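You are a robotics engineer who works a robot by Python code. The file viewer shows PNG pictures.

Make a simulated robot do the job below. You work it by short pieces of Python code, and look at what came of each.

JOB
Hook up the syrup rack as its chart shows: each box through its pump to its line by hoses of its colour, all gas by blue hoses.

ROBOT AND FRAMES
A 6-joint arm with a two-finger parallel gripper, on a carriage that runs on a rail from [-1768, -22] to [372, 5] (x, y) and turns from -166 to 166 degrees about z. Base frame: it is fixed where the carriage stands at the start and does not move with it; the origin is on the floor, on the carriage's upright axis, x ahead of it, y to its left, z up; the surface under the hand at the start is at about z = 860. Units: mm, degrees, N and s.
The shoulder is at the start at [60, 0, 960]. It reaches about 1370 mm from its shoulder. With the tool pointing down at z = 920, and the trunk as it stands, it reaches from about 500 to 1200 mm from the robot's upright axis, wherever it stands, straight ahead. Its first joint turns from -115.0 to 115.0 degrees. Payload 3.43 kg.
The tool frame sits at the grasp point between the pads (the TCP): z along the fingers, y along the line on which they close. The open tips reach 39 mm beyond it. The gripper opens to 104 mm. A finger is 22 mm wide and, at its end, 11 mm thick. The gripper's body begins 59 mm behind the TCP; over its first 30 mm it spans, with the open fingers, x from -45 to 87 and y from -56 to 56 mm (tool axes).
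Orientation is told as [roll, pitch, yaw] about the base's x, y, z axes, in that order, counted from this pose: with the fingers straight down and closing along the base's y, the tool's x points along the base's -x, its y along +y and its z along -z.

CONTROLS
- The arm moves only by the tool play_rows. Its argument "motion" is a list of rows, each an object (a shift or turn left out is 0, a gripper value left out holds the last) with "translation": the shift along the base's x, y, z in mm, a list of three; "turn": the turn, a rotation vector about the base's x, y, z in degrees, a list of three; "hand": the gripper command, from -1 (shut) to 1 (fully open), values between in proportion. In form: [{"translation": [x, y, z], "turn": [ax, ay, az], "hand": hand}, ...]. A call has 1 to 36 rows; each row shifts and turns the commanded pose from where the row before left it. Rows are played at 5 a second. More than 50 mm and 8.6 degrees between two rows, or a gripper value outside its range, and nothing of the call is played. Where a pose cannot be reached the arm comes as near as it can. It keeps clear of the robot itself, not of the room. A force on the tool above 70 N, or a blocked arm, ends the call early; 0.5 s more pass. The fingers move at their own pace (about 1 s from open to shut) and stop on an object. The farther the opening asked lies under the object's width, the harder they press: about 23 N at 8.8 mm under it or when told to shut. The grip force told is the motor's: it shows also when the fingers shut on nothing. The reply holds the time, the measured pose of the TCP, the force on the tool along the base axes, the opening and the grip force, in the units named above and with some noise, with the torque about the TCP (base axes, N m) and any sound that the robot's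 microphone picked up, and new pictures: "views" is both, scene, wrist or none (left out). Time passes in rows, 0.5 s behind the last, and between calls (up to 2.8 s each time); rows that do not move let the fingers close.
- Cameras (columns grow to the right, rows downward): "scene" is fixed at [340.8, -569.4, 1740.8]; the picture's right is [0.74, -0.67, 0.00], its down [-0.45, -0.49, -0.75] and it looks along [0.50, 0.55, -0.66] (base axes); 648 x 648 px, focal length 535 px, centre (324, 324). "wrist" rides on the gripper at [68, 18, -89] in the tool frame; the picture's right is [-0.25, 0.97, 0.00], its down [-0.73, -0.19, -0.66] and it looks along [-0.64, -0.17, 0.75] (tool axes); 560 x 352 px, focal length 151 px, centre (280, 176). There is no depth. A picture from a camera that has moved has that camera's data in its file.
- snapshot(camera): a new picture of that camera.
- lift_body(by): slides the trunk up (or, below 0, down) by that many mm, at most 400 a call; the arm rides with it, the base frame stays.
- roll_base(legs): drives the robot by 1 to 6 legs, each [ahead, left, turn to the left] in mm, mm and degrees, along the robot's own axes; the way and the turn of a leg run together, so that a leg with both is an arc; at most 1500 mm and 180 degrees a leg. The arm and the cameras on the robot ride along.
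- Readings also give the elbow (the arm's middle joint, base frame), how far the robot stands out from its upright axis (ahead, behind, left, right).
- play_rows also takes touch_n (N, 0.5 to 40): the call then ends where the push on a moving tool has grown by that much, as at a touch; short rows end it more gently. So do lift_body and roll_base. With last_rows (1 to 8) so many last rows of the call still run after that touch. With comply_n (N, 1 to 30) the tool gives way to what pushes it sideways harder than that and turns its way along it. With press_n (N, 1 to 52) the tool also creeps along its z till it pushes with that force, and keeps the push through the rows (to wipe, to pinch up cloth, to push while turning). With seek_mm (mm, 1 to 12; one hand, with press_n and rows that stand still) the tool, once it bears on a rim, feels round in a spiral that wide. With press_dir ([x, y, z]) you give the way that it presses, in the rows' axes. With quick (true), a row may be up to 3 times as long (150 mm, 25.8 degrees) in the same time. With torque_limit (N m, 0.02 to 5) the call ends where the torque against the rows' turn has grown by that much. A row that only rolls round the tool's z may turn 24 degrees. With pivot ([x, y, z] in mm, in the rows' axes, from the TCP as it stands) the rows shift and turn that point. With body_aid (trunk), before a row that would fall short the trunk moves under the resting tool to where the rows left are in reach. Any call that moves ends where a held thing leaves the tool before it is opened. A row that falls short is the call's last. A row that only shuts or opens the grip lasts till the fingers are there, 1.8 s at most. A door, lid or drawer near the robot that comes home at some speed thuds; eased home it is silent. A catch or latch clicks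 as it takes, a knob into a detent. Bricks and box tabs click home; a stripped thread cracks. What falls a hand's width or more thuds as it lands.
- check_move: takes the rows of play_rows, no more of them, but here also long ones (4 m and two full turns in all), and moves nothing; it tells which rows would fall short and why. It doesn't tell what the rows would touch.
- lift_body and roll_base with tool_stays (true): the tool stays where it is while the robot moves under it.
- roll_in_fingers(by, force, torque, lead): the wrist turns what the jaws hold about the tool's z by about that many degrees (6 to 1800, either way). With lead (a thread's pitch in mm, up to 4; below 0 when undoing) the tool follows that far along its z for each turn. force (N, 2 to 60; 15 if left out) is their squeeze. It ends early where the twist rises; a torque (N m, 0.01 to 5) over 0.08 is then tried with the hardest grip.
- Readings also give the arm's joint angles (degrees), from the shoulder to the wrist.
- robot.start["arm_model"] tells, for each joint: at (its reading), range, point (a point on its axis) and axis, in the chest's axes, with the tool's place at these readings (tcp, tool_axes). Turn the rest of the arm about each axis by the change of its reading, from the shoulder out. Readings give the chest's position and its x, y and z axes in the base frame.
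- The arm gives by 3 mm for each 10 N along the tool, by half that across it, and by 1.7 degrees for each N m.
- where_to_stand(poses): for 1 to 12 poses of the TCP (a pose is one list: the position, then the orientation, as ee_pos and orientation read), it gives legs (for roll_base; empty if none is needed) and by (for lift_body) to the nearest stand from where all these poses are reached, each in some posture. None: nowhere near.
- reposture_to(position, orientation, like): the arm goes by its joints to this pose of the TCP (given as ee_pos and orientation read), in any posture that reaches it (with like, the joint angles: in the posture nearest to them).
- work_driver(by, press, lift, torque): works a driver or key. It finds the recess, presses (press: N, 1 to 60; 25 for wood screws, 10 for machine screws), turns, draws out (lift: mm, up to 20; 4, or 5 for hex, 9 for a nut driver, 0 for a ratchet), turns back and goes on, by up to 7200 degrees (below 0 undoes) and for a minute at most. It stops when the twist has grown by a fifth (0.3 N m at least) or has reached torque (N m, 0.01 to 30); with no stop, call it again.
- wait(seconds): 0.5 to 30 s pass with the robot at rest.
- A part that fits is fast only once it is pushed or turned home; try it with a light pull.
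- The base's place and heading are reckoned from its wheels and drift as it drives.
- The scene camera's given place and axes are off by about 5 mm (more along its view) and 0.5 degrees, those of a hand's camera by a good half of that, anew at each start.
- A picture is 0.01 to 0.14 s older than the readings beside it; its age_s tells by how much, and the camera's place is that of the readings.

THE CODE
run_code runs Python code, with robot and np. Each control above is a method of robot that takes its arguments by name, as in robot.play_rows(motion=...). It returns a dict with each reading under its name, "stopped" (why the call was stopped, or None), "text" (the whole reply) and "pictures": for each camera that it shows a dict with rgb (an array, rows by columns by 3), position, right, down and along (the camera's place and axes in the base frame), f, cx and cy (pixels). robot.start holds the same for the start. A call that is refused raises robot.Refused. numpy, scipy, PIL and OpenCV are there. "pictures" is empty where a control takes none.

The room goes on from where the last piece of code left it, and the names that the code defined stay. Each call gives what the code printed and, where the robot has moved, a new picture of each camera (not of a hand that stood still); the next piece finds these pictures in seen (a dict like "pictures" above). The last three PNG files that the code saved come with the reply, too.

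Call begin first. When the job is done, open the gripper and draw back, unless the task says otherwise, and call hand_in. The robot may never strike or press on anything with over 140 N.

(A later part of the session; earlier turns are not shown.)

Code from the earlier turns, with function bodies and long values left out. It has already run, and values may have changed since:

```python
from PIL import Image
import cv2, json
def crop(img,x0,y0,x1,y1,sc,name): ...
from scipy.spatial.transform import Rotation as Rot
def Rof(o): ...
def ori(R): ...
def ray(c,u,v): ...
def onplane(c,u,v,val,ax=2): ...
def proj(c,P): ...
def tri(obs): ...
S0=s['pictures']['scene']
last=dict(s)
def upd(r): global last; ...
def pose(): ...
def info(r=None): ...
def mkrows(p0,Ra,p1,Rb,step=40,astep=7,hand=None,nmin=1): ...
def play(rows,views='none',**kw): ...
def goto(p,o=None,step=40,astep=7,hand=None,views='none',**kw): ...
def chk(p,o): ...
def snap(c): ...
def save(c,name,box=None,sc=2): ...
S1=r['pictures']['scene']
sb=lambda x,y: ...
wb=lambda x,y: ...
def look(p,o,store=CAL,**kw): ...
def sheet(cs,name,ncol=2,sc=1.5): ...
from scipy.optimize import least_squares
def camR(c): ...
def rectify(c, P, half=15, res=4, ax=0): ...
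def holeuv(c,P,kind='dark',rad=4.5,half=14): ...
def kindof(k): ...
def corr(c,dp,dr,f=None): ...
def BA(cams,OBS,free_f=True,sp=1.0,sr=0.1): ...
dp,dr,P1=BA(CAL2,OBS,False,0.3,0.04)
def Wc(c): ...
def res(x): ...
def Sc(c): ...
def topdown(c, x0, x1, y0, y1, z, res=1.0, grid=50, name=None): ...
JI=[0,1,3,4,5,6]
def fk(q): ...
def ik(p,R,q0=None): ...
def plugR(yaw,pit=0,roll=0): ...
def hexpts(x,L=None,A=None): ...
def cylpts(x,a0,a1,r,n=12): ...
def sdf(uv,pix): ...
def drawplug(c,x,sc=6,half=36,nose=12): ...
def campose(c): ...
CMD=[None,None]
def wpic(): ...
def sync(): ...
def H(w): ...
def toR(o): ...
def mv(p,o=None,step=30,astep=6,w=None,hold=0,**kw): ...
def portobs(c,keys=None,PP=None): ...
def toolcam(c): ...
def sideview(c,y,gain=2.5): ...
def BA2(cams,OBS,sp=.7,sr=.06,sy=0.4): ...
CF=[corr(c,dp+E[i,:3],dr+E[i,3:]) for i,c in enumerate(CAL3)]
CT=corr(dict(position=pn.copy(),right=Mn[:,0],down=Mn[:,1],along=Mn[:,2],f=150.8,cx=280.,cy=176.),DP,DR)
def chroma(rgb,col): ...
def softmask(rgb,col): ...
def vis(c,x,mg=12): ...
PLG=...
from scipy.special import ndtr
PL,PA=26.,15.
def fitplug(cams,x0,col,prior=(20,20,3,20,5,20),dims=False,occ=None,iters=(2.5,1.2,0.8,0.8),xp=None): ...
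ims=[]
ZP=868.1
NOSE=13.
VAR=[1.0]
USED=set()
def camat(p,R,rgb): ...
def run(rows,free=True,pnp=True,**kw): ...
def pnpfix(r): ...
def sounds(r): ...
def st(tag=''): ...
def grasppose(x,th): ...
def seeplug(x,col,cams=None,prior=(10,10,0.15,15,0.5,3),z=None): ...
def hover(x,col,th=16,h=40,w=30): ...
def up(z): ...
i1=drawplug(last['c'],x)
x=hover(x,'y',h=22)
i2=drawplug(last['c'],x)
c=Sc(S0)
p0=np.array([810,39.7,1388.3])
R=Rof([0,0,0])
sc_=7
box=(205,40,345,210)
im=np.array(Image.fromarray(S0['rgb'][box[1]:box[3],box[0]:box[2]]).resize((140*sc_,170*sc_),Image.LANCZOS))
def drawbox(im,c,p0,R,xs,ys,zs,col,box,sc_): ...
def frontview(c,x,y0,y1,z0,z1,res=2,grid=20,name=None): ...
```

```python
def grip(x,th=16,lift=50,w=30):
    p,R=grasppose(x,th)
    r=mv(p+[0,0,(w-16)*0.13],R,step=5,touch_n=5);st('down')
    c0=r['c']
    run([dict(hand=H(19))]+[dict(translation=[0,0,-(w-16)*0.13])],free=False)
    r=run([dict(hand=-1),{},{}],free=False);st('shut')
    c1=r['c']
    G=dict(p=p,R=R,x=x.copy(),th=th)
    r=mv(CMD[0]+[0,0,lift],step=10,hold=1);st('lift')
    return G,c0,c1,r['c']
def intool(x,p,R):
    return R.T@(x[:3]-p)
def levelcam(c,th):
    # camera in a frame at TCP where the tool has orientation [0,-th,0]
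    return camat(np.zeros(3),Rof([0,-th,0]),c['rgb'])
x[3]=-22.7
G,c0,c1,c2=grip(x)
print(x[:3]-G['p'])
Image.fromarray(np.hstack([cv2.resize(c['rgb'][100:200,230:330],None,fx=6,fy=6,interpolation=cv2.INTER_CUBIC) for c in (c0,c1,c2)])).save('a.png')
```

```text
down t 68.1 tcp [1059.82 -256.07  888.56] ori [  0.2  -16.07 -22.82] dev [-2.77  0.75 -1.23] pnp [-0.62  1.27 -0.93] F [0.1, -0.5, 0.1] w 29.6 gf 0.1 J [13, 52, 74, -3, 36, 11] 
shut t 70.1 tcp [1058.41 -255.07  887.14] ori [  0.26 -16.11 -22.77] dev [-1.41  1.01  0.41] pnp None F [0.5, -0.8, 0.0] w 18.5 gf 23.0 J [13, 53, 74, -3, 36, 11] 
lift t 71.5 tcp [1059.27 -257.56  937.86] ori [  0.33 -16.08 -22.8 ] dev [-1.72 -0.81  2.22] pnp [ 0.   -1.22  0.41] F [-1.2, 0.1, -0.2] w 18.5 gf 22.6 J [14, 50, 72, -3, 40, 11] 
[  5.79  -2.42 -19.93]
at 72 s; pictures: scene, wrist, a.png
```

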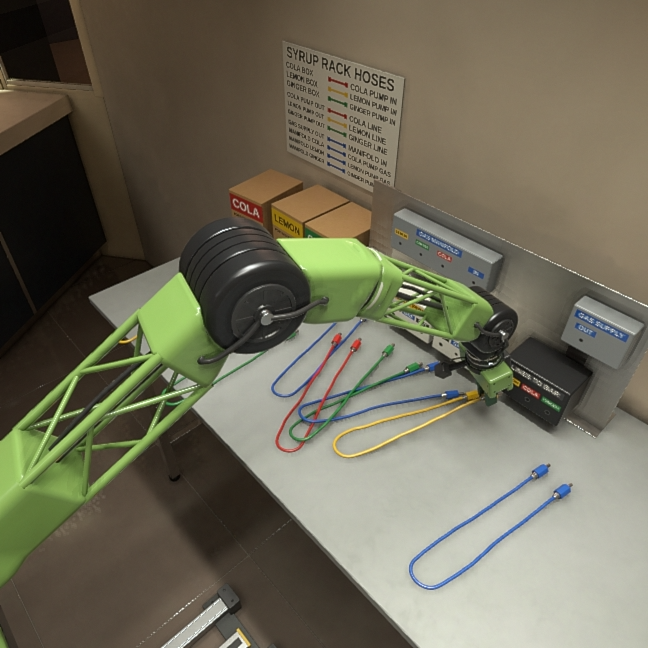

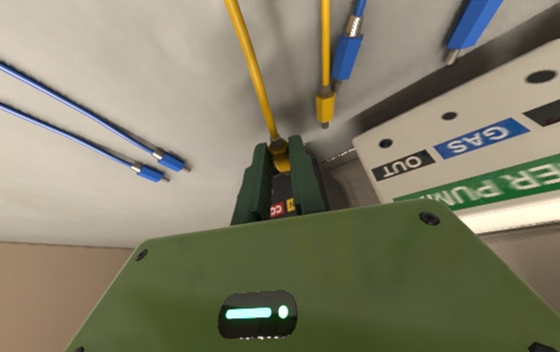

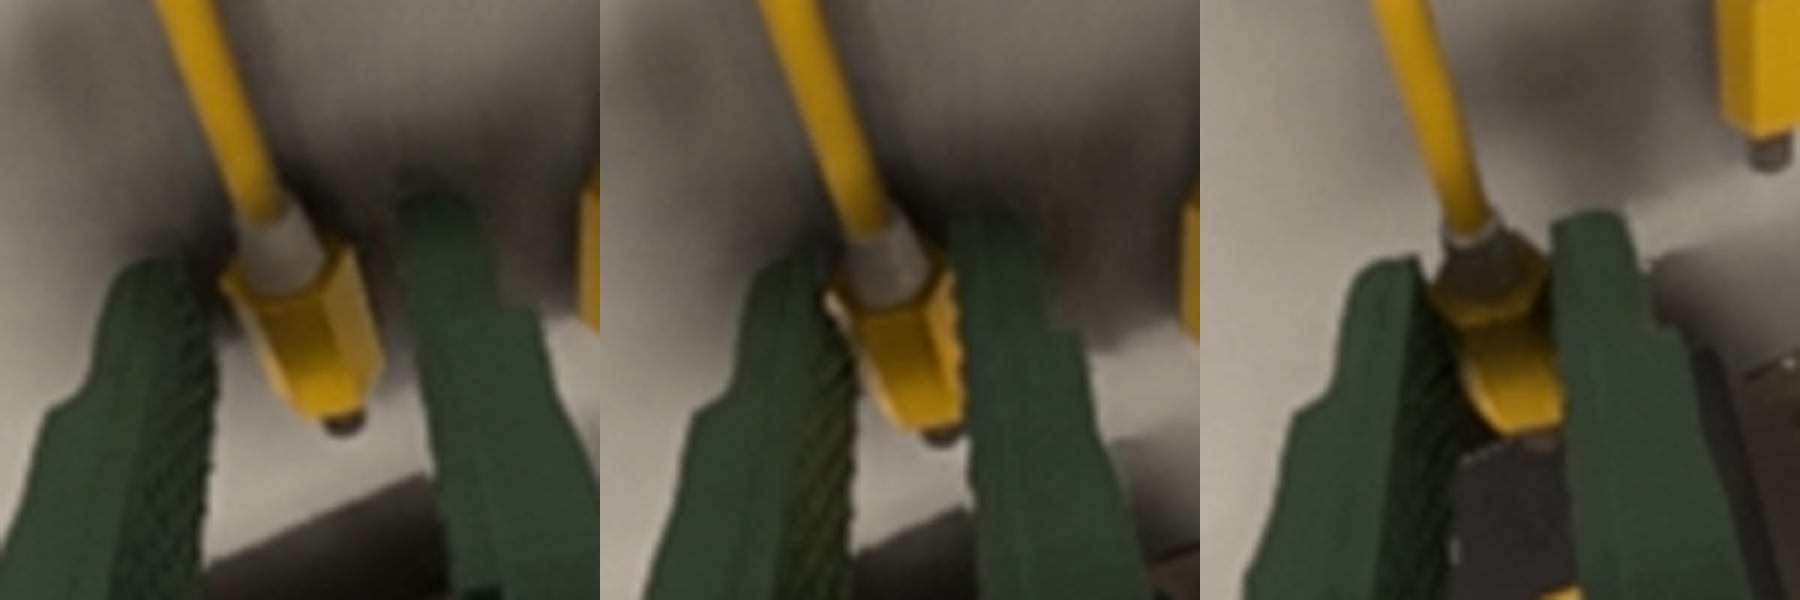

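```python
import itertools
def fingerocc(w):
    U,Vv=np.meshgrid(np.arange(560)+.5,np.arange(352)+.5);pix=np.stack([U.ravel(),Vv.ravel()],1)
    P=np.array(list(itertools.product((-11,11),(w/2,w/2+12),(-60,23))),float)
    return (sdf(proj(CT,P),pix)<1.2).reshape(352,560)
def inhand(c,col,th,x0,prior=(3,0.3,0.3,1,1.5,4),w=None):
    lc=levelcam(c,th);oc=fingerocc(w or last['grip_width'])
    x,e=fitplug([lc],x0,col,prior=prior,occ=[oc],iters=(1.5,1.0,0.8,0.8));return x,e,lc
PA=15.5
xs=[]
for c in (c1,c2):
    xh,e,lc=inhand(c,'y',16,[6.3,0,868.1-886.8,0,0,0]);print(xh,e);xs.append(drawplug(lc,xh,8,28,NOSE))
YAW=0.75
def portpose(P,xh,th,gap,yaw=YAW):
    # TCP pose with the nose tip 'gap' mm in front of the port (negative: inside)
    Rl=plugR(yaw)@plugR(0,xh[4]).T   # level frame -> world, so that the plug lies level
    tip=xh[:3]+plugR(*xh[3:6])[:,0]*(PL/2+NOSE)
    a=plugR(yaw)[:,0]
    return P-a*gap-Rl@tip, Rl@Rof([0,-th,0])
def holeview(k,xh,th,sc=8,half=28):
    c=last['c'];lc=levelcam(c,th);im=drawplug(lc,xh,sc,half,NOSE)
    cx,cy=proj(lc,xh[:3]).astype(int);a=np.arange(24)*np.pi/12;rad=kindof(k)[1]
    uv=proj(c,P1[k]+np.stack([0*a,np.cos(a)*rad,np.sin(a)*rad],1))
    cv2.polylines(im,[np.round((uv-[cx-half,cy-half])*sc).astype(np.int32)],True,(0,255,0),1)
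    return im
xh[3]=0
p,R=portpose(P1['Ll'],xh,16,25);mv(p,R,step=10,hold=1);st();print(last['ports']);xs.append(holeview('Ll',xh,16))
p,R=portpose(P1['Ll'],xh,16,8);mv(p,R,step=6,hold=1);st();print(last['ports']);xs.append(holeview('Ll',xh,16))
print(inhand(last['c'],'y',16,xh)[:2])
Image.fromarray(np.hstack(xs)).save('a.png')
```

```text
[  8.65   0.61 -18.86  -0.51   0.04   5.33] 0.1694611419761584
[  9.27   0.56 -18.85  -1.48   0.66   7.67] 0.27932461799248487
 t 72.7 tcp [1055.68 -272.37  936.45] ori [  0.03 -15.29   0.66] dev [-0.51  1.53 -0.98] pnp [-0.67  0.82 -0.5 ] F [-0.5, -0.9, -0.3] w 18.5 gf 23.0 J [16, 51, 71, 6, 42, -21] 
['Lg', 'gGAS', 'gIN', 'gOUT', 'lOUT']
 t 73.7 tcp [1073.7  -272.57  937.74] ori [  0.03 -15.37   0.6 ] dev [0.58 1.47 0.58] pnp [-0.02  0.68  0.22] F [0.2, 0.7, -0.2] w 18.5 gf 22.8 J [15, 52, 68, 6, 44, -20] 
['Lg', 'gGAS', 'gIN', 'gOUT']
(array([  9.47,   0.79, -18.93,  -0.92,   0.95,   9.07]), np.float64(0.15814312377060832))
at 74 s; pictures: scene, wrist, a.png
```

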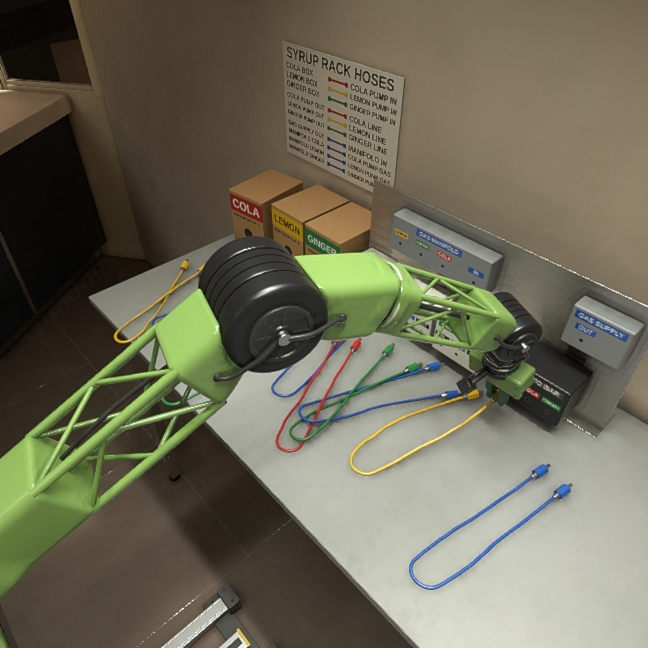

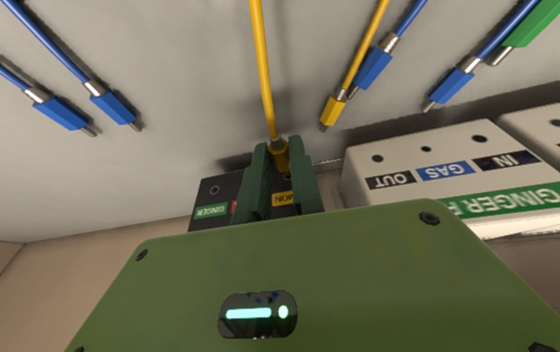

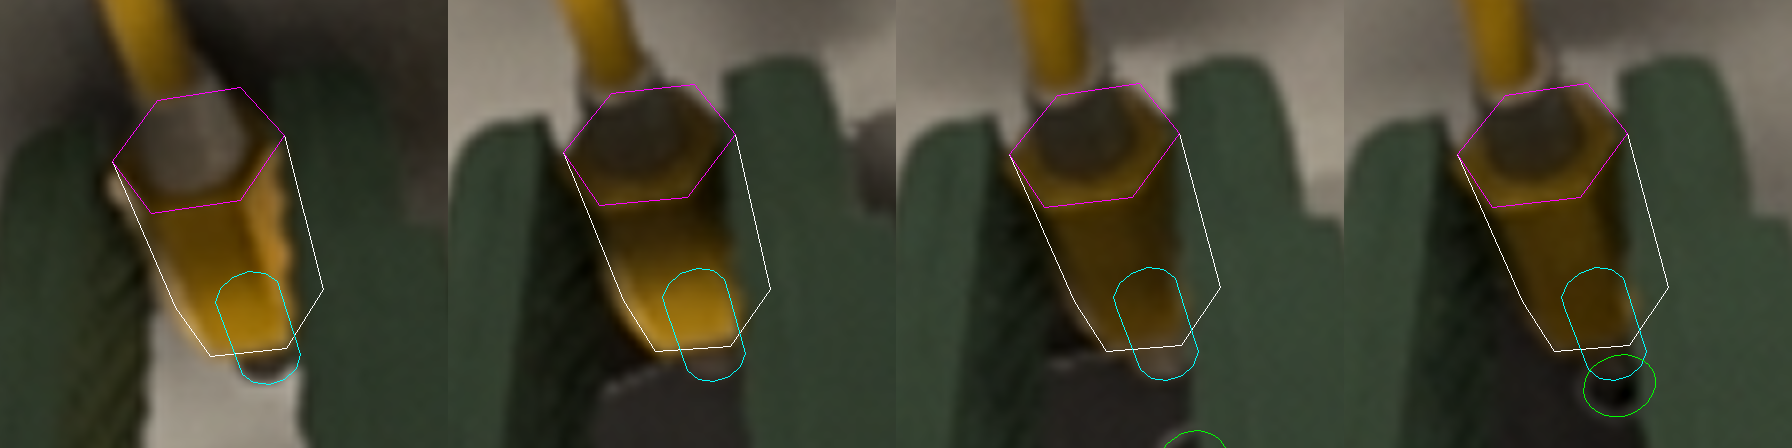

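```python
xh=np.array([9.0,0,-18.8,0,0,0.])
p,R=portpose(P1['Ll'],xh,16,4);mv(p,R,step=4,hold=1);st();xs=[holeview('Ll',xh,16)]
def gapnow(P,xh,th,yaw=YAW):
    c=last['c'];Rl=c['R']@Rof([0,-th,0]).T
    tip=c['tcp']+Rl@(xh[:3]+plugR(*xh[3:6])[:,0]*(PL/2+NOSE))
    return plugR(yaw).T@(tip-P)
a=plugR(YAW)[:,0]
r=run([dict(translation=(a*1.5).tolist())]*12,free=False,touch_n=5);st();print(gapnow(P1['Ll'],xh,16),r['moment']);xs.append(holeview('Ll',xh,16))
Image.fromarray(np.hstack(xs)).save('a.png')
```

```text
t 74.4 tcp [1078.15 -272.92  937.33] ori [ -0.36 -15.68   0.69] dev [-0.38  0.67  1.14] pnp [ 0.6  -0.02 -0.08] F [0.3, 0.5, -0.3] w 18.5 gf 23.0 J [15, 52, 67, 5, 44, -20] 
STOPPED stopped in row 5: the force on the tool changed by as much as was asked; the commanded pose now lies on the ro
 t 75.8 tcp [1081.39 -273.19  937.75] ori [ -0.34 -15.81   0.55] dev [-14.76  -0.5    0.43] pnp None F [-0.6, 0.0, 0.5] w 18.5 gf 23.2 J [15, 53, 67, 5, 44, -20] 
[-0.29 -0.51  0.42] [0.0, 0.04, 0.0]
at 76 s; pictures: scene, wrist, a.png
```

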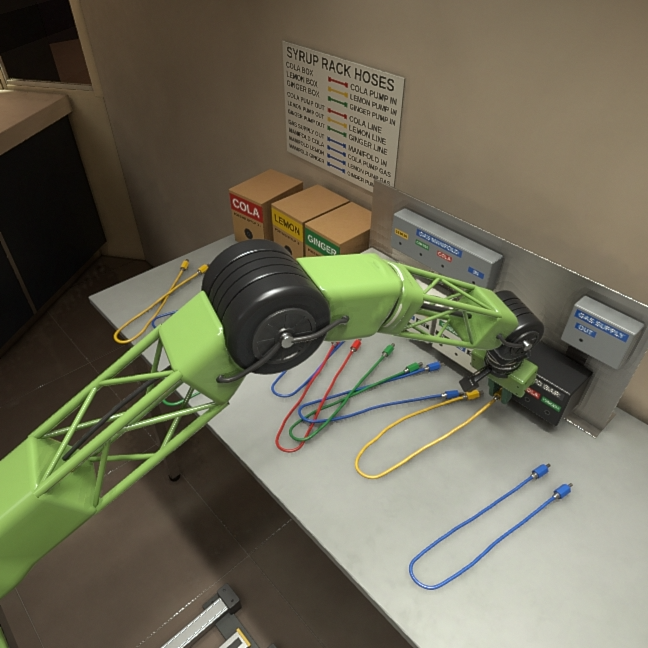

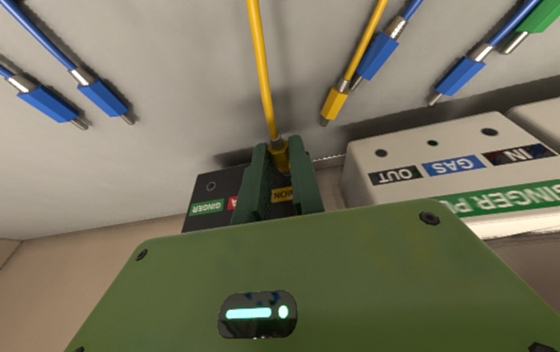

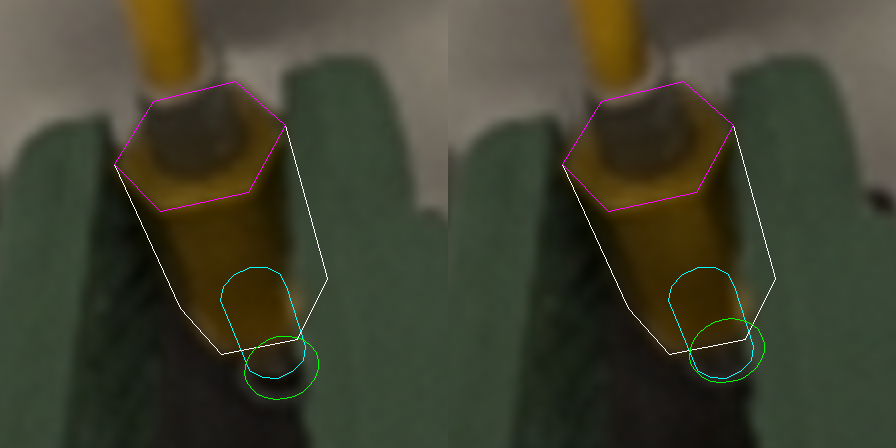

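```python
mv(CMD[0]+[-1.5,0.5,-0.4],step=3,free=False)
r=run([{}]*5,free=False,press_n=12,press_dir=a.tolist(),seek_mm=3);print(r['text']);st();print(gapnow(P1['Ll'],xh,16))
Image.fromarray(holeview('Ll',xh,16)).save('a.png')
```

```text
STOPPED stopped in row 5: it sank and bears again, or is held from two sides; the commanded pose is now the measured o
clock: 88.0
ee_pos: [1094.4, -271.8, 939.0]
orientation: [-3.3, -14.5, 2.2]
wrist_force: [-0.5, 0.0, 2.2]
mean force: [-6.45, -1.27, 2.09]
moment: [-0.05, -0.12, -0.04]
grip_width: 18.5
grasp_force: 22.9
joint angles: [14.9, 54.3, 0.0, 64.1, 1.4, 46.8, -17.5]
elbow: [628.5, -149.3, 1322.4]
joints allow a turn about the tool's z of: [190.0, -150.0]
the tool went since the first touch: [6.9, 0.7, 0.5]
trunk travel left (down, up): [-574.0, 416.0]
robot x, y, heading: [-1.3, 0.7, -0.1]
stands out: [1121.0, 2000.0, 393.0, 325.0]
chest position: [-0.0, 0.1, 959.7]
chest axes: [[1.0, 0.0, 0.0002], [0.0, 1.0, 0.0], [-0.0002, 0.0, 1.0]]
heard: snap
stopped in row 5: it sank and bears again, or is held from two sides; the commanded pose is now the measured one
 t 88.0 tcp [1094.58 -271.57  938.46] ori [ -3.34 -14.56   2.14] dev [14.69  1.11  1.11] pnp None F [-0.5, 0.0, 2.2] w 18.5 gf 22.9 J [14, 54, 64, 1, 46, -17] ['heard: snap']
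[12.51  0.44  0.41]
at 88 s; pictures: scene, wrist, a.png
```

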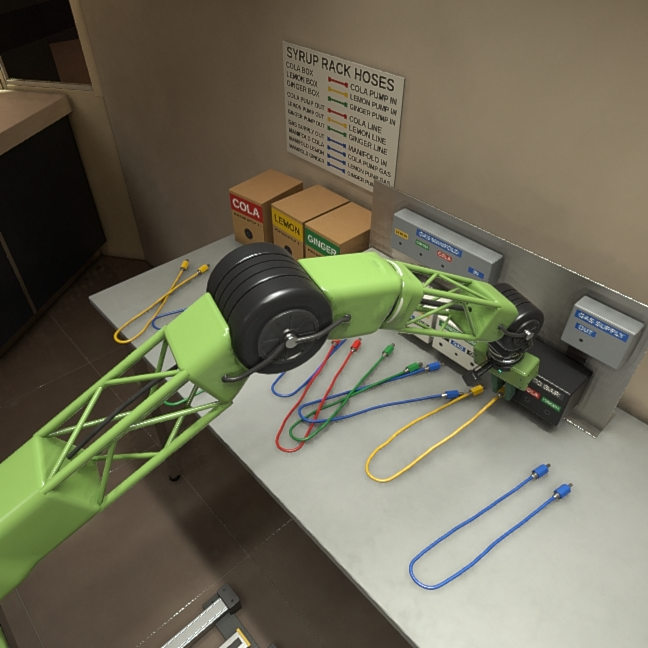

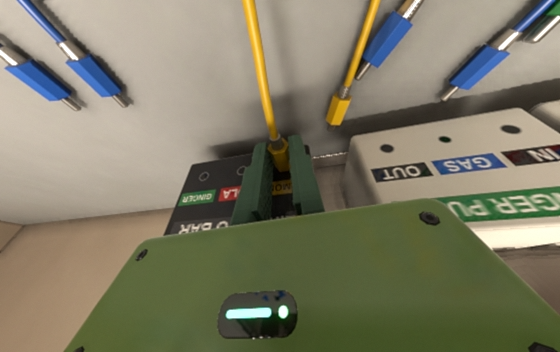

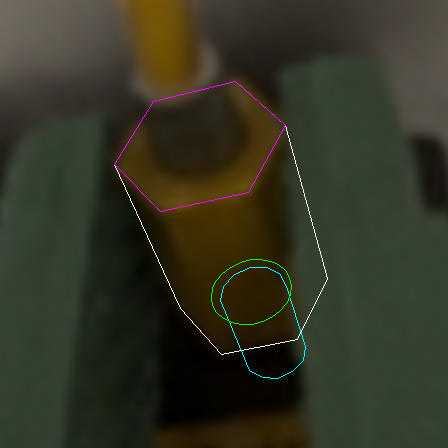

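```python
r=run([dict(translation=(-a*0.6).tolist())]*6,free=False,touch_n=4);st('pull');print(gapnow(P1['Ll'],xh,16))
r=run([dict(translation=(a*0.6).tolist())]*8,free=False,touch_n=8);st('push');print(gapnow(P1['Ll'],xh,16))
USED.add('Ll')
r=run([dict(hand=H(28)),{}],free=False);st('open')
xs=[holeview('Ll',xh,16)]
mv(CMD[0]+[-8,0,40],[0,-16,0],step=10,hold=1);st()
xx=np.r_[P1['Ll']-a*13,YAW,0,0]
xs.append(drawplug(last['c'],xx,8,28,NOSE))
Image.fromarray(np.hstack(xs)).save('a.png')
```

```text
STOPPED stopped in row 4: the force on the tool changed by as much as was asked; the commanded pose now lies on the ro
pull t 89.3 tcp [1094.78 -272.54  938.52] ori [ -3.42 -14.81   2.19] dev [ 3.81 -0.92  0.06] pnp None F [0.6, 0.5, -0.3] w 18.5 gf 23.3 J [14, 54, 64, 1, 46, -17] 
[12.79 -0.53  0.63]
STOPPED stopped in row 4: the force on the tool changed by as much as was asked; the commanded pose now lies on the ro
push t 90.5 tcp [1094.8  -272.58  938.52] ori [ -3.4  -14.75   2.19] dev [-4.79 -0.11  0.  ] pnp None F [-1.0, 0.2, -0.9] w 18.5 gf 23.4 J [14, 54, 64, 1, 46, -17] 
[12.78 -0.57  0.59]
open t 91.2 tcp [1095.46 -272.41  938.5 ] ori [ -3.33 -14.68   2.21] dev [ 0.66  0.17 -0.02] pnp None F [-0.1, -0.6, -0.3] w 28.1 gf 0.1 J [15, 54, 64, 1, 46, -17] 
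 t 92.7 tcp [1086.26 -271.95  976.97] ori [  0.05 -15.49  -0.28] dev [ 0.14  1.2  -0.68] pnp [-0.62 -0.13 -1.12] F [0.0, -0.3, -0.5] w 28.1 gf 0.0 J [15, 52, 64, 5, 48, -18]
at 93 s; pictures: scene, wrist, a.png
```

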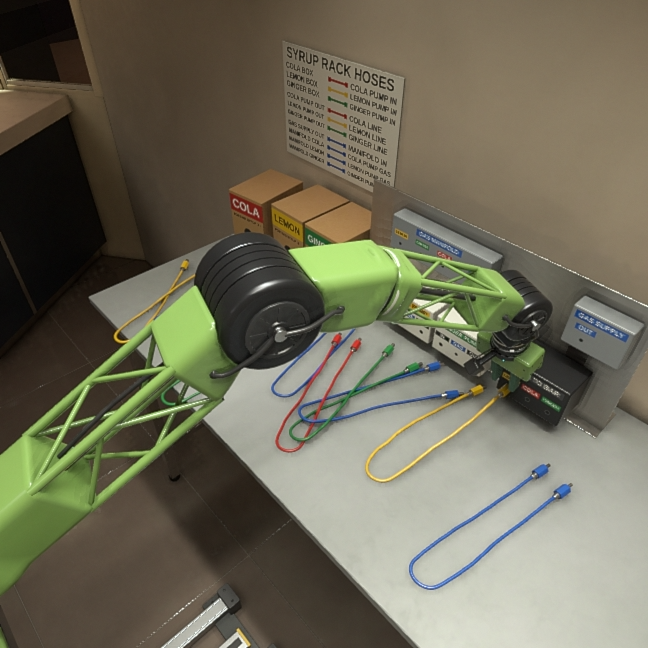

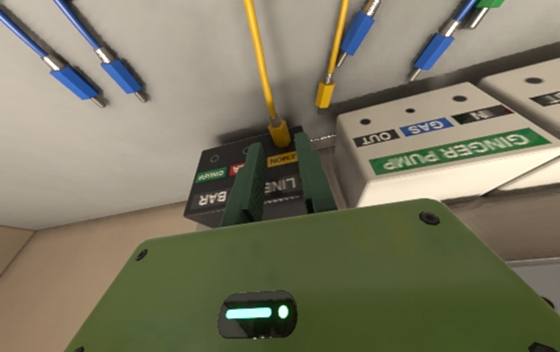

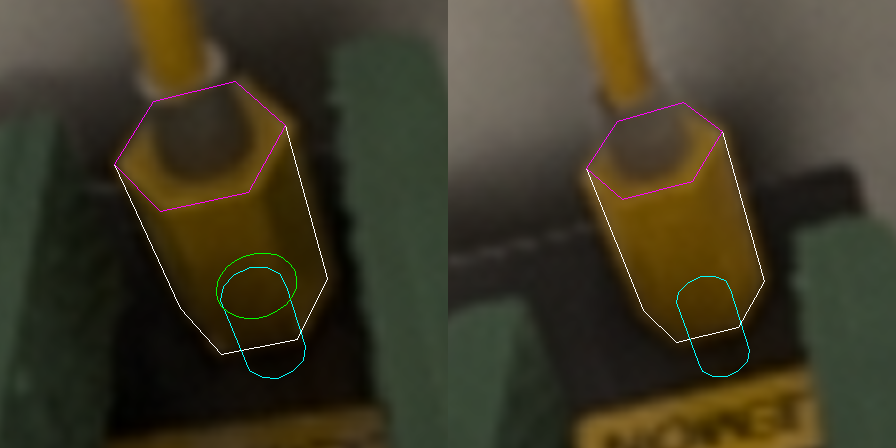

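```python
mv([1000,-200,1040],[0,-10,0]);
c=mv([830,-40,990],[0,15,0],w=104,hold=1)['c'];st()
topdown(c,660,1000,-200,160,864,3,50,'a.png')
mv([1000,0,1050],[0,-10,0],w=30)
def lift(by):
    r=upd(robot.lift_body(by=by,tool_stays=True));print(r['stopped'],r['chest position'],r['joint angles']);VAR[0]=50
    c=wpic();CMD[:]=[c['tcp'].copy(),c['R'].copy()];VAR[0]=1
    run([dict(translation=[0,0,1]),{}])
lift(150);st()
def chk(p,o):
    r=robot.check_move(motion=mkrows(CMD[0],CMD[1],p,toR(o),50,8)); q,e=ik(p,toR(o));print(p,o,q.round(),round(e,1),r['text'][:150])
for p,o in [([1050,565,930],[0,-20,10]),([1145,-351,1092],[0,-16,0]),([880,609,888],[0,-16,45]),([1015,-463,888],[0,-16,-8]),([1095,-360,937],[0,-16,0]),([900,200,888],[0,-16,0]),([995,480,888],[0,-16,45])]:
    chk(p,o)
```

```text
!! off by [-4.17  2.5   0.69]
 t 96.5 tcp [825.85 -37.5  990.69] ori [ 0.28 15.35  0.1 ] dev [-4.17  2.5   0.69] pnp None F [-0.4, 0.4, -0.6] w 103.5 gf 0.0 J [2, 37, 95, 0, 62, -2] 
!! off by [ 4.47  0.3  -1.28]
None [0.5, -0.8, 1109.4] [0.0, 47.5, 0.0, 85.6, -0.4, 37.0, 0.3]
 t 101.7 tcp [1004.18   -0.71 1048.82] ori [-0.27 -9.95 -0.01] dev [0.72 0.61 0.18] pnp [-0.39 -0.24 -0.77] F [0.3, 0.3, 0.7] w 29.6 gf 0.0 J [0, 47, 85, 0, 37, 0] 
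[1050, 565, 930] [0, -20, 10] [-31.  67.  54. -11.  40.  28.] 0.0 would fall short: row 8, 9, 10, 11, 12 (row 8: the arm would meet the robot's body; short by 15.0 mm and 0.0 degrees; no clear posture reaches the las
[1145, -351, 1092] [0, -16, 0] [ 19.  62.  45.   6.  57. -21.] 0.0 every row is in reach
[880, 609, 888] [0, -16, 45] [-36.  61.  78.   6.  26. -14.] 0.0 would fall short: row 8, 9, 10, 11, 12, 13 (row 8: the arm would meet the robot's body; short by 31.0 mm and 2.0 degrees; no clear posture reaches the
[1015, -463, 888] [0, -16, -8] [ 27.  63.  70.  10.  32. -26.] 0.0 would fall short: row 8, 9, 10 (row 8: the arm would meet the robot's body; short by 16.0 mm and 0.0 degrees; no clear posture reaches the last pose f
[1095, -360, 937] [0, -16, 0] [ 20.  64.  62.   9.  40. -26.] 0.0 every row is in reach
[900, 200, 888] [0, -16, 0] [-14.  52. 103. -24.  10.  38.] 0.0 every row is in reach
[995, 480, 888] [0, -16, 45] [-26.  63.  72.  10.  31. -27.] 0.0 would fall short: row 9, 10, 11 (row 9: the arm would meet the robot's body; short by 13.0 mm and 1.0 degrees; no clear posture reaches the last pose
at 102 s; pictures: scene, wrist, a.png
```

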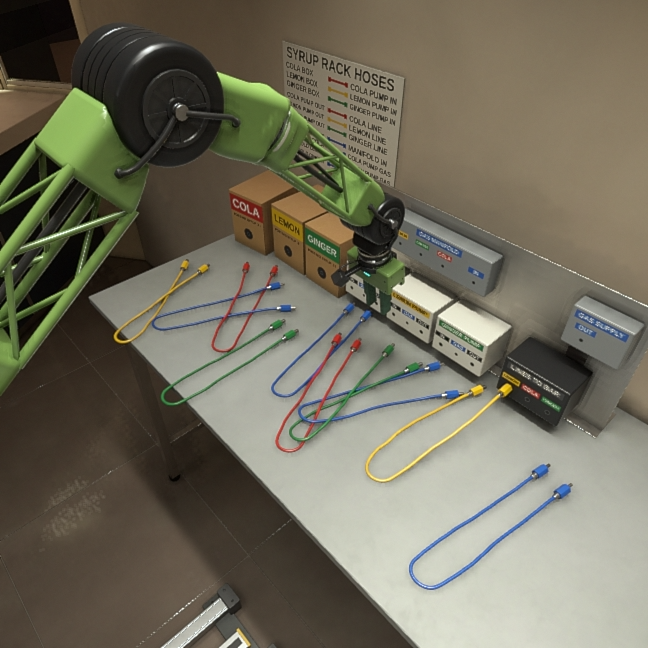

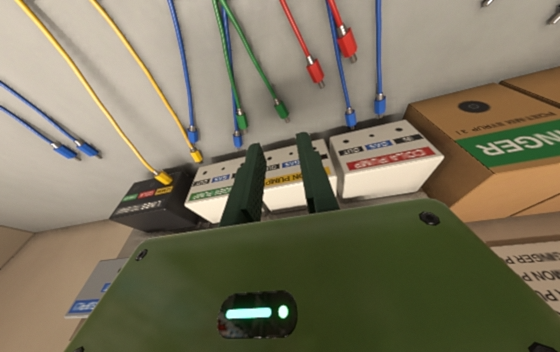

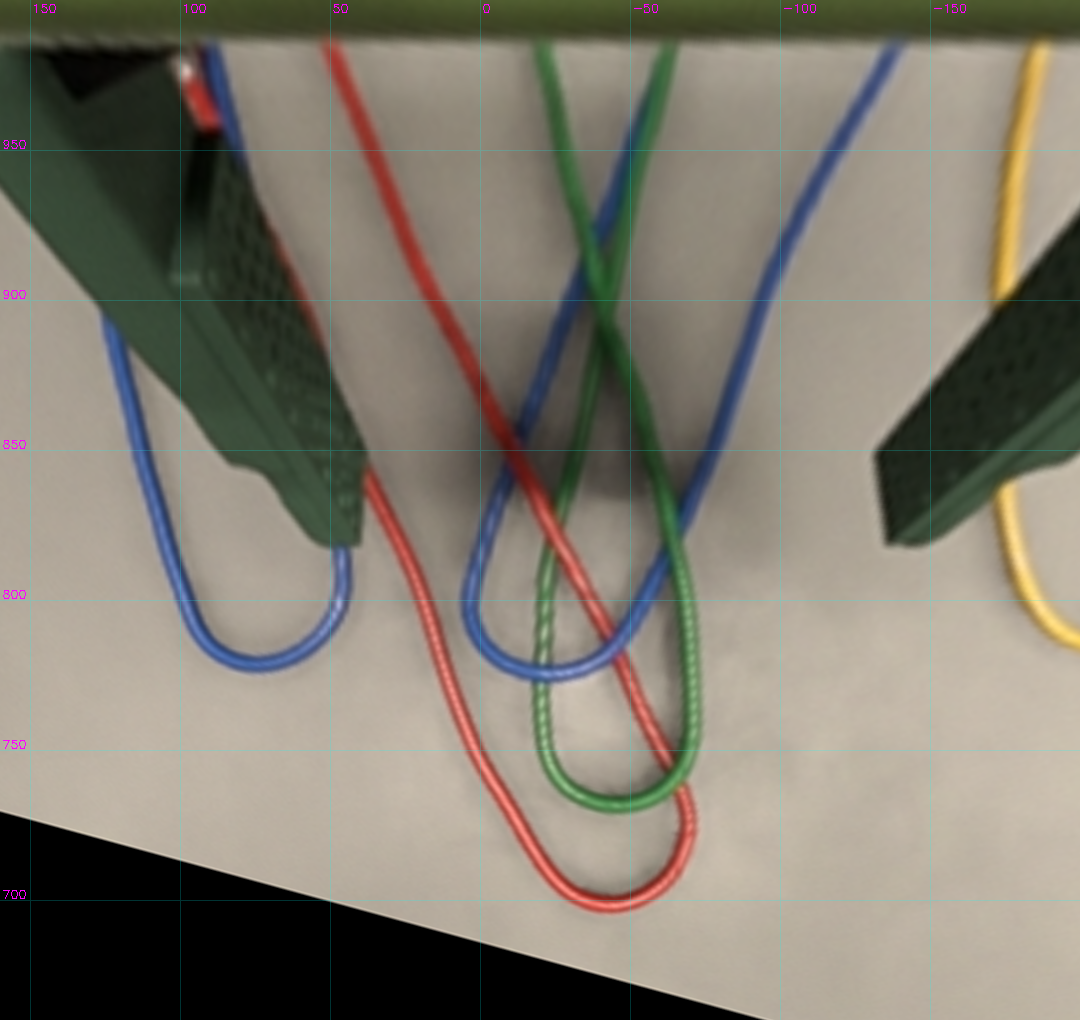

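```python
import inspect
def run(rows,free=True,pnp=True,**kw):
    r=None
    for i in range(0,len(rows),36):
        ch=rows[i:i+36]
        r=upd(robot.play_rows(motion=ch,views='wrist',**kw))
        c=r['pictures']['wrist']; tp,tR=campose(c); meas=(tp+np.array(r['ee_pos']))/2
        meas=BF[1]@meas+BF[0];tR=BF[1]@tR
        dist=0
        for w in ch:
            t=np.array(w.get('translation',[0,0,0]),float);a=np.array(w.get('turn',[0,0,0]),float)
            CMD[0]=CMD[0]+BF[1]@t;CMD[1]=Rot.from_rotvec(BF[1]@a,degrees=True).as_matrix()@CMD[1];dist+=np.linalg.norm(t)+3*np.linalg.norm(a)
        VAR[0]+=(0.1+0.01*dist)**2
        r['dev']=meas-CMD[0]
        if sounds(r): print('   ',sounds(r))
        if r['stopped']:
            if not kw.get('touch_n') and not kw.get('press_n') or 'force on the tool changed' not in r['stopped']: print('STOPPED',r['stopped'][:130])
            CMD[:]=[meas,tR];VAR[0]=0.5; r['c']=camat(meas,tR,c['rgb']);break
        if free:
            if np.linalg.norm(r['dev'])>6: print('!! off by',r['dev']); VAR[0]=100
            K=VAR[0]/(VAR[0]+0.35) if dist>0 else 0
            CMD[0]=CMD[0]+K*r['dev'];VAR[0]*=(1-K);CMD[1]=tR
            r['c']=camat(CMD[0],tR,c['rgb'])
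            if pnp: pnpfix(r)
        else: r['c']=camat(meas,tR,c['rgb'])
    return r
BF=[np.zeros(3),np.eye(3)]
def st(tag=''):
    r=last;c=r.get('c')
    print(tag,'tcp',c['tcp'].round(1),'ori',ori(c['R']).round(1),'F',r['wrist_force'],'w',r['grip_width'],'J',[int(j) for j in np.array(r['joint angles'])[JI]],'STOP' if r['stopped'] else '')
PA=15.6
IM=[]
def show(name='a.png',n=4):
    ims=[cv2.resize(i,(420,420),interpolation=cv2.INTER_AREA) for i in IM]
    if not ims: return
    n=min(n,len(ims))
    while len(ims)%n: ims.append(np.zeros_like(ims[0]))
    Image.fromarray(np.vstack([np.hstack(ims[i:i+n]) for i in range(0,len(ims),n)])).save(name);IM.clear()
def aim(x,col,th=16,w=30,h1=65,h2=25):
    x=hover(x,col,th,h1,w);IM.append(drawplug(last['c'],x,6,36,NOSE))
    x=hover(x,col,th,h2,w);IM.append(drawplug(last['c'],x,6,36,NOSE));st('aim')
    return x
HELD={}
def take(x,col,th=16,w=30,lift=60,dz=0,back=0):
    p,R=grasppose(x,th);p=p+[0,0,dz]-back*plugR(x[3])[:,0];up_=(w-17)*0.13
    r=mv(p+[0,0,up_],R,step=5,touch_n=5);st('down')
    if r['stopped']:
        print('touched',CMD[0][2]-p[2]-up_,'above the aim')
        if CMD[0][2]>p[2]+up_+2: IM.append(drawplug(last['c'],x,6,36,NOSE));return False
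    run([dict(hand=H(21)),dict(translation=[0,0,p[2]-CMD[0][2]])],free=False)
    r=run([dict(hand=-1),{}],free=False)
    zr=x[2]-CMD[0][2];ah=(x[:3]-CMD[0])@plugR(x[3])[:,0]
    xh,e,lc=inhand(r['c'],col,th,[ah,0,zr,0,0,0],prior=(2,0.1,0.1,0.2,0.3,1.5));IM.append(drawplug(lc,xh,8,28,NOSE))
    print('nominal',round(ah,1),round(zr,1),'in hand',xh,round(e,2),'w',r['grip_width'])
    xh[1]=0;xh[3:5]=0
    HELD.update(xh=xh,col=col,th=th,c1=r['c'])
    r=mv(CMD[0]+[0,0,lift],step=10,hold=1);st('lift');IM.append(drawplug(levelcam(r['c'],th),xh,8,28,NOSE))
    return True
x=aim(PLG['g3'],'g');ok=take(x,'g');show()
```

```text
fit [1052.02   -3.34  868.07   13.35   -0.06    3.63] 0.127
fit [1051.73   -3.67  868.05   16.29   -0.08    9.29] 0.209
aim tcp [1045.2   -6.1  913.3] ori [  0.1 -16.   13. ] F [0.0, -0.5, -0.1] w 29.6 J [1, 56, 84, 9, 23, -22] 
down tcp [1045.3   -6.1  890.7] ori [ -0.1 -16.   16.4] F [0.0, 0.3, -0.6] w 29.6 J [1, 58, 84, 12, 23, -28] 
nominal 6.9 -19.9 in hand [  7.63   0.16 -19.97   0.01  -0.04   1.55] 0.29 w 18.2
lift tcp [1044.8   -8.1  949.6] ori [  0.1 -15.9  16.3] F [-0.4, 0.2, -1.0] w 18.2 J [1, 54, 84, 10, 26, -26]
at 109 s; pictures: scene, wrist, a.png
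```

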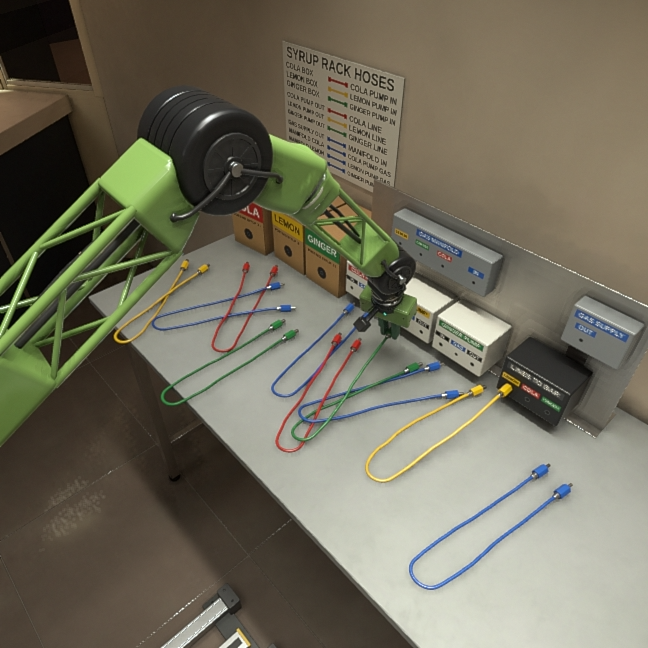

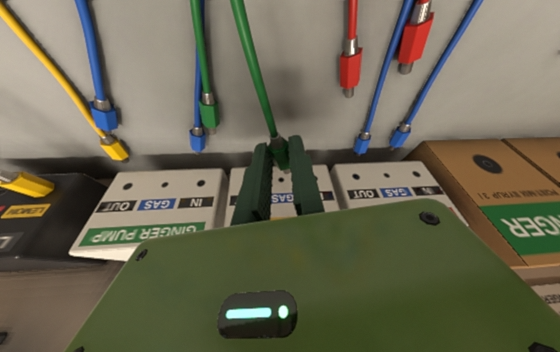

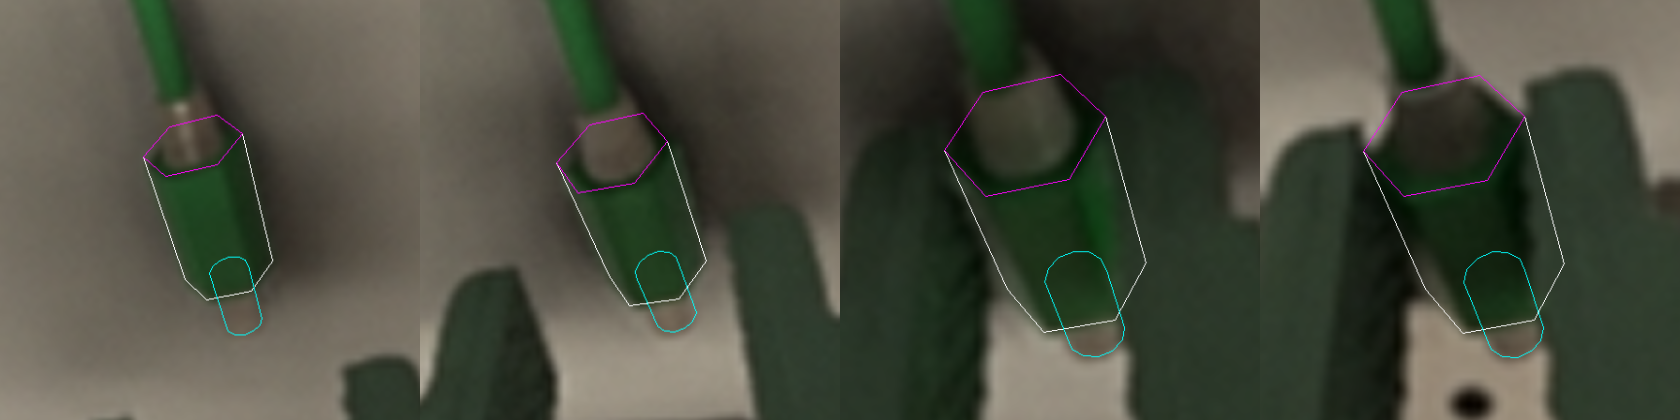

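```python
PYAW={}
def carry(k,z=None,gap=35,step=15,guard=8):
    xh,th=HELD['xh'],HELD['th'];yaw=PYAW.get(k,YAW)
    p,R=portpose(P1[k],xh,th,gap,yaw)
    z=z or p[2]+45
    if CMD[0][2]<z-1: 
        r=mv([CMD[0][0],CMD[0][1],z],step=step)
    # travel in pieces and watch the pull
    p0,Ra=CMD[0].copy(),CMD[1].copy();pt=np.array([p[0],p[1],z]);n=int(np.ceil(np.linalg.norm(pt-p0)/70))
    rv=Rot.from_matrix(R@Ra.T).as_rotvec()
    for i in range(1,n+1):
        r=mv(p0+(pt-p0)*i/n,Rot.from_rotvec(rv*i/n).as_matrix()@Ra,step=step,astep=4)
        if r['stopped'] or np.linalg.norm(r['wrist_force'])>guard: st('PULL');return False
    st('over');return True
def front(k):
    xh,th=HELD['xh'],HELD['th'];yaw=PYAW.get(k,YAW)
    p,R=portpose(P1[k],xh,th,30,yaw);mv(p,R,step=10,hold=1);IM.append(holeview(k,xh,th))
    p,R=portpose(P1[k],xh,th,14,yaw);mv(p,R,step=6,hold=1);IM.append(holeview(k,xh,th));print(last['ports'],last.get('pnp'))
    p,R=portpose(P1[k],xh,th,5,yaw);mv(p,R,step=4,hold=1);IM.append(holeview(k,xh,th));st('front');print(gapnow(P1[k],xh,th,yaw))
if carry('Lg'): front('Lg')
show()
```

```text
over tcp [1048.7 -361.1  982.9] ori [ -0.2 -16.1   0.9] F [-0.1, -0.3, -0.4] w 18.2 J [21, 57, 70, 9, 36, -29] 
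['Lc', 'gGAS', 'gOUT'] [-0.55  0.58 -0.18]
front tcp [1079.2 -361.4  938.5] ori [  0.1 -15.8   0.5] F [-0.2, 0.0, 0.2] w 18.2 J [20, 62, 65, 9, 38, -27] 
[-5.02 -0.51  0.16]
at 121 s; pictures: scene, wrist, a.png
```

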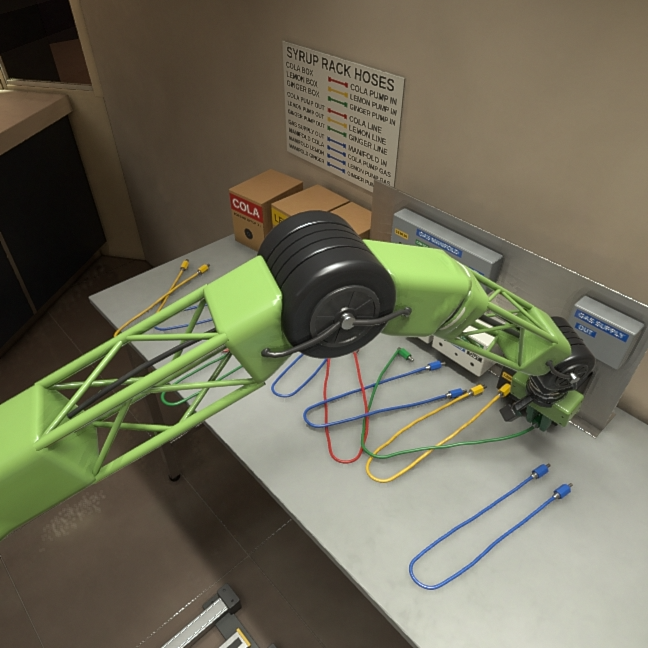

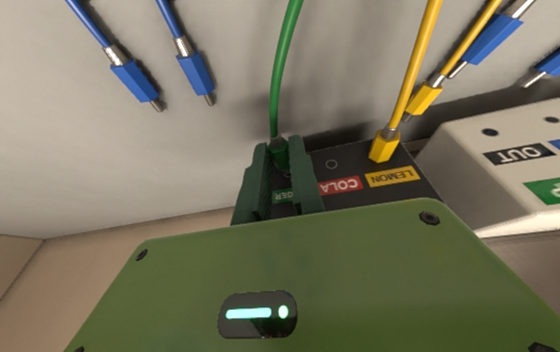

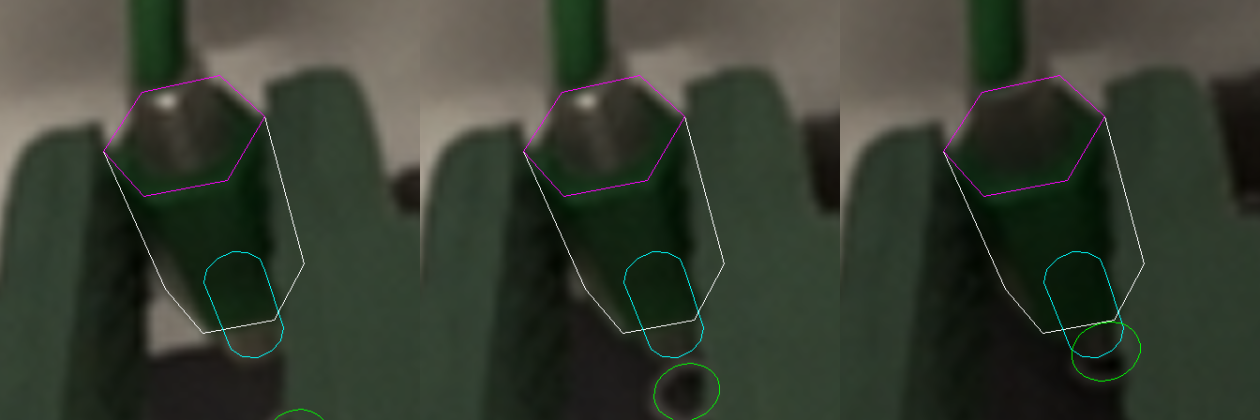

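```python
def seat(k,force=12,seek=3,adj=(0,0)):
    xh,th=HELD['xh'],HELD['th'];yaw=PYAW.get(k,YAW);Rp=plugR(yaw);a=Rp[:,0]
    g=gapnow(P1[k],xh,th,yaw)
    run([dict(translation=(Rp@[-2-g[0],adj[0]-g[1],adj[1]-g[2]]).tolist()),{}],free=False)
    r=run([{}]*5,free=False,press_n=force,press_dir=a.tolist(),seek_mm=seek)
    g=gapnow(P1[k],xh,th,yaw);snapd=any('snap' in l for l in sounds(r))
    print('seat',k,g,'snap',snapd,[l for l in r['text'].split('\n') if 'first touch' in l or 'mean' in l]);st()
    IM.append(holeview(k,xh,th))
    return snapd,g
def test(k):
    xh,th=HELD['xh'],HELD['th'];yaw=PYAW.get(k,YAW);a=plugR(yaw)[:,0]
    r=run([dict(translation=(-a*0.6).tolist())]*6,free=False,touch_n=3.5);held=bool(r['stopped']);g1=gapnow(P1[k],xh,th,yaw)
    r=run([dict(translation=(a*0.6).tolist())]*10,free=False,touch_n=8);g2=gapnow(P1[k],xh,th,yaw)
    print('pull held',held,g1,'push',bool(r['stopped']),g2)
    return held and g2[0]>10.5
def release(k,rise=45,w=28):
    yaw=PYAW.get(k,YAW);a=plugR(yaw)[:,0];USED.add(k)
    run([dict(hand=H(w)),{}],free=False)
    mv(CMD[0]-8*a+[0,0,rise],[0,-HELD['th'],yaw],step=10,hold=1);st('clear')
    IM.append(drawplug(last['c'],np.r_[P1[k]-a*13,yaw,0,0],8,28,NOSE))
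def finish(k,**kw):
    s_,g=seat(k,**kw)
    if s_ and g[0]>10 and test(k): release(k);return True
    return False
def scene(name='b.png',x0=600,x1=1180,y0=-560,y1=680,res=1.4):
    c=Sc(snap('scene'));topdown(c,x0,x1,y0,y1,866,res,50,name);return c
if finish('Lg'):
    c=mv([1000,-200,1050],[0,-5,0],w=104,hold=1)['c']
    c=mv([1030,-60,1030],[0,-5,0],hold=1)['c'];topdown(c,850,1130,-300,200,866,3,50,'b.png')
show()
```

```text
['heard: snap']
STOPPED stopped in row 5: it sank and bears again, or is held from two sides; the commanded pose is now the measured one
seat Lg [11.36 -0.37 -0.12] snap True ['mean force: [-5.45, 1.36, 0.16]', 'the tool went since the first touch: [6.8, -0.2, 1.3]']
 tcp [1096.5 -361.4  939.6] ori [  0.9 -13.3   0.3] F [-1.5, 0.1, 0.2] w 18.2 J [20, 64, 59, 7, 44, -25] STOP
pull held True [11.37 -0.41 -0.15] push True [11.04 -0.4  -0.19]
clear tcp [1089.  -360.   984.5] ori [  0.  -16.3   0.5] F [-0.1, -0.1, 0.7] w 27.8 J [20, 60, 62, 8, 41, -26]
at 135 s; pictures: scene, wrist, b.png, a.png
```

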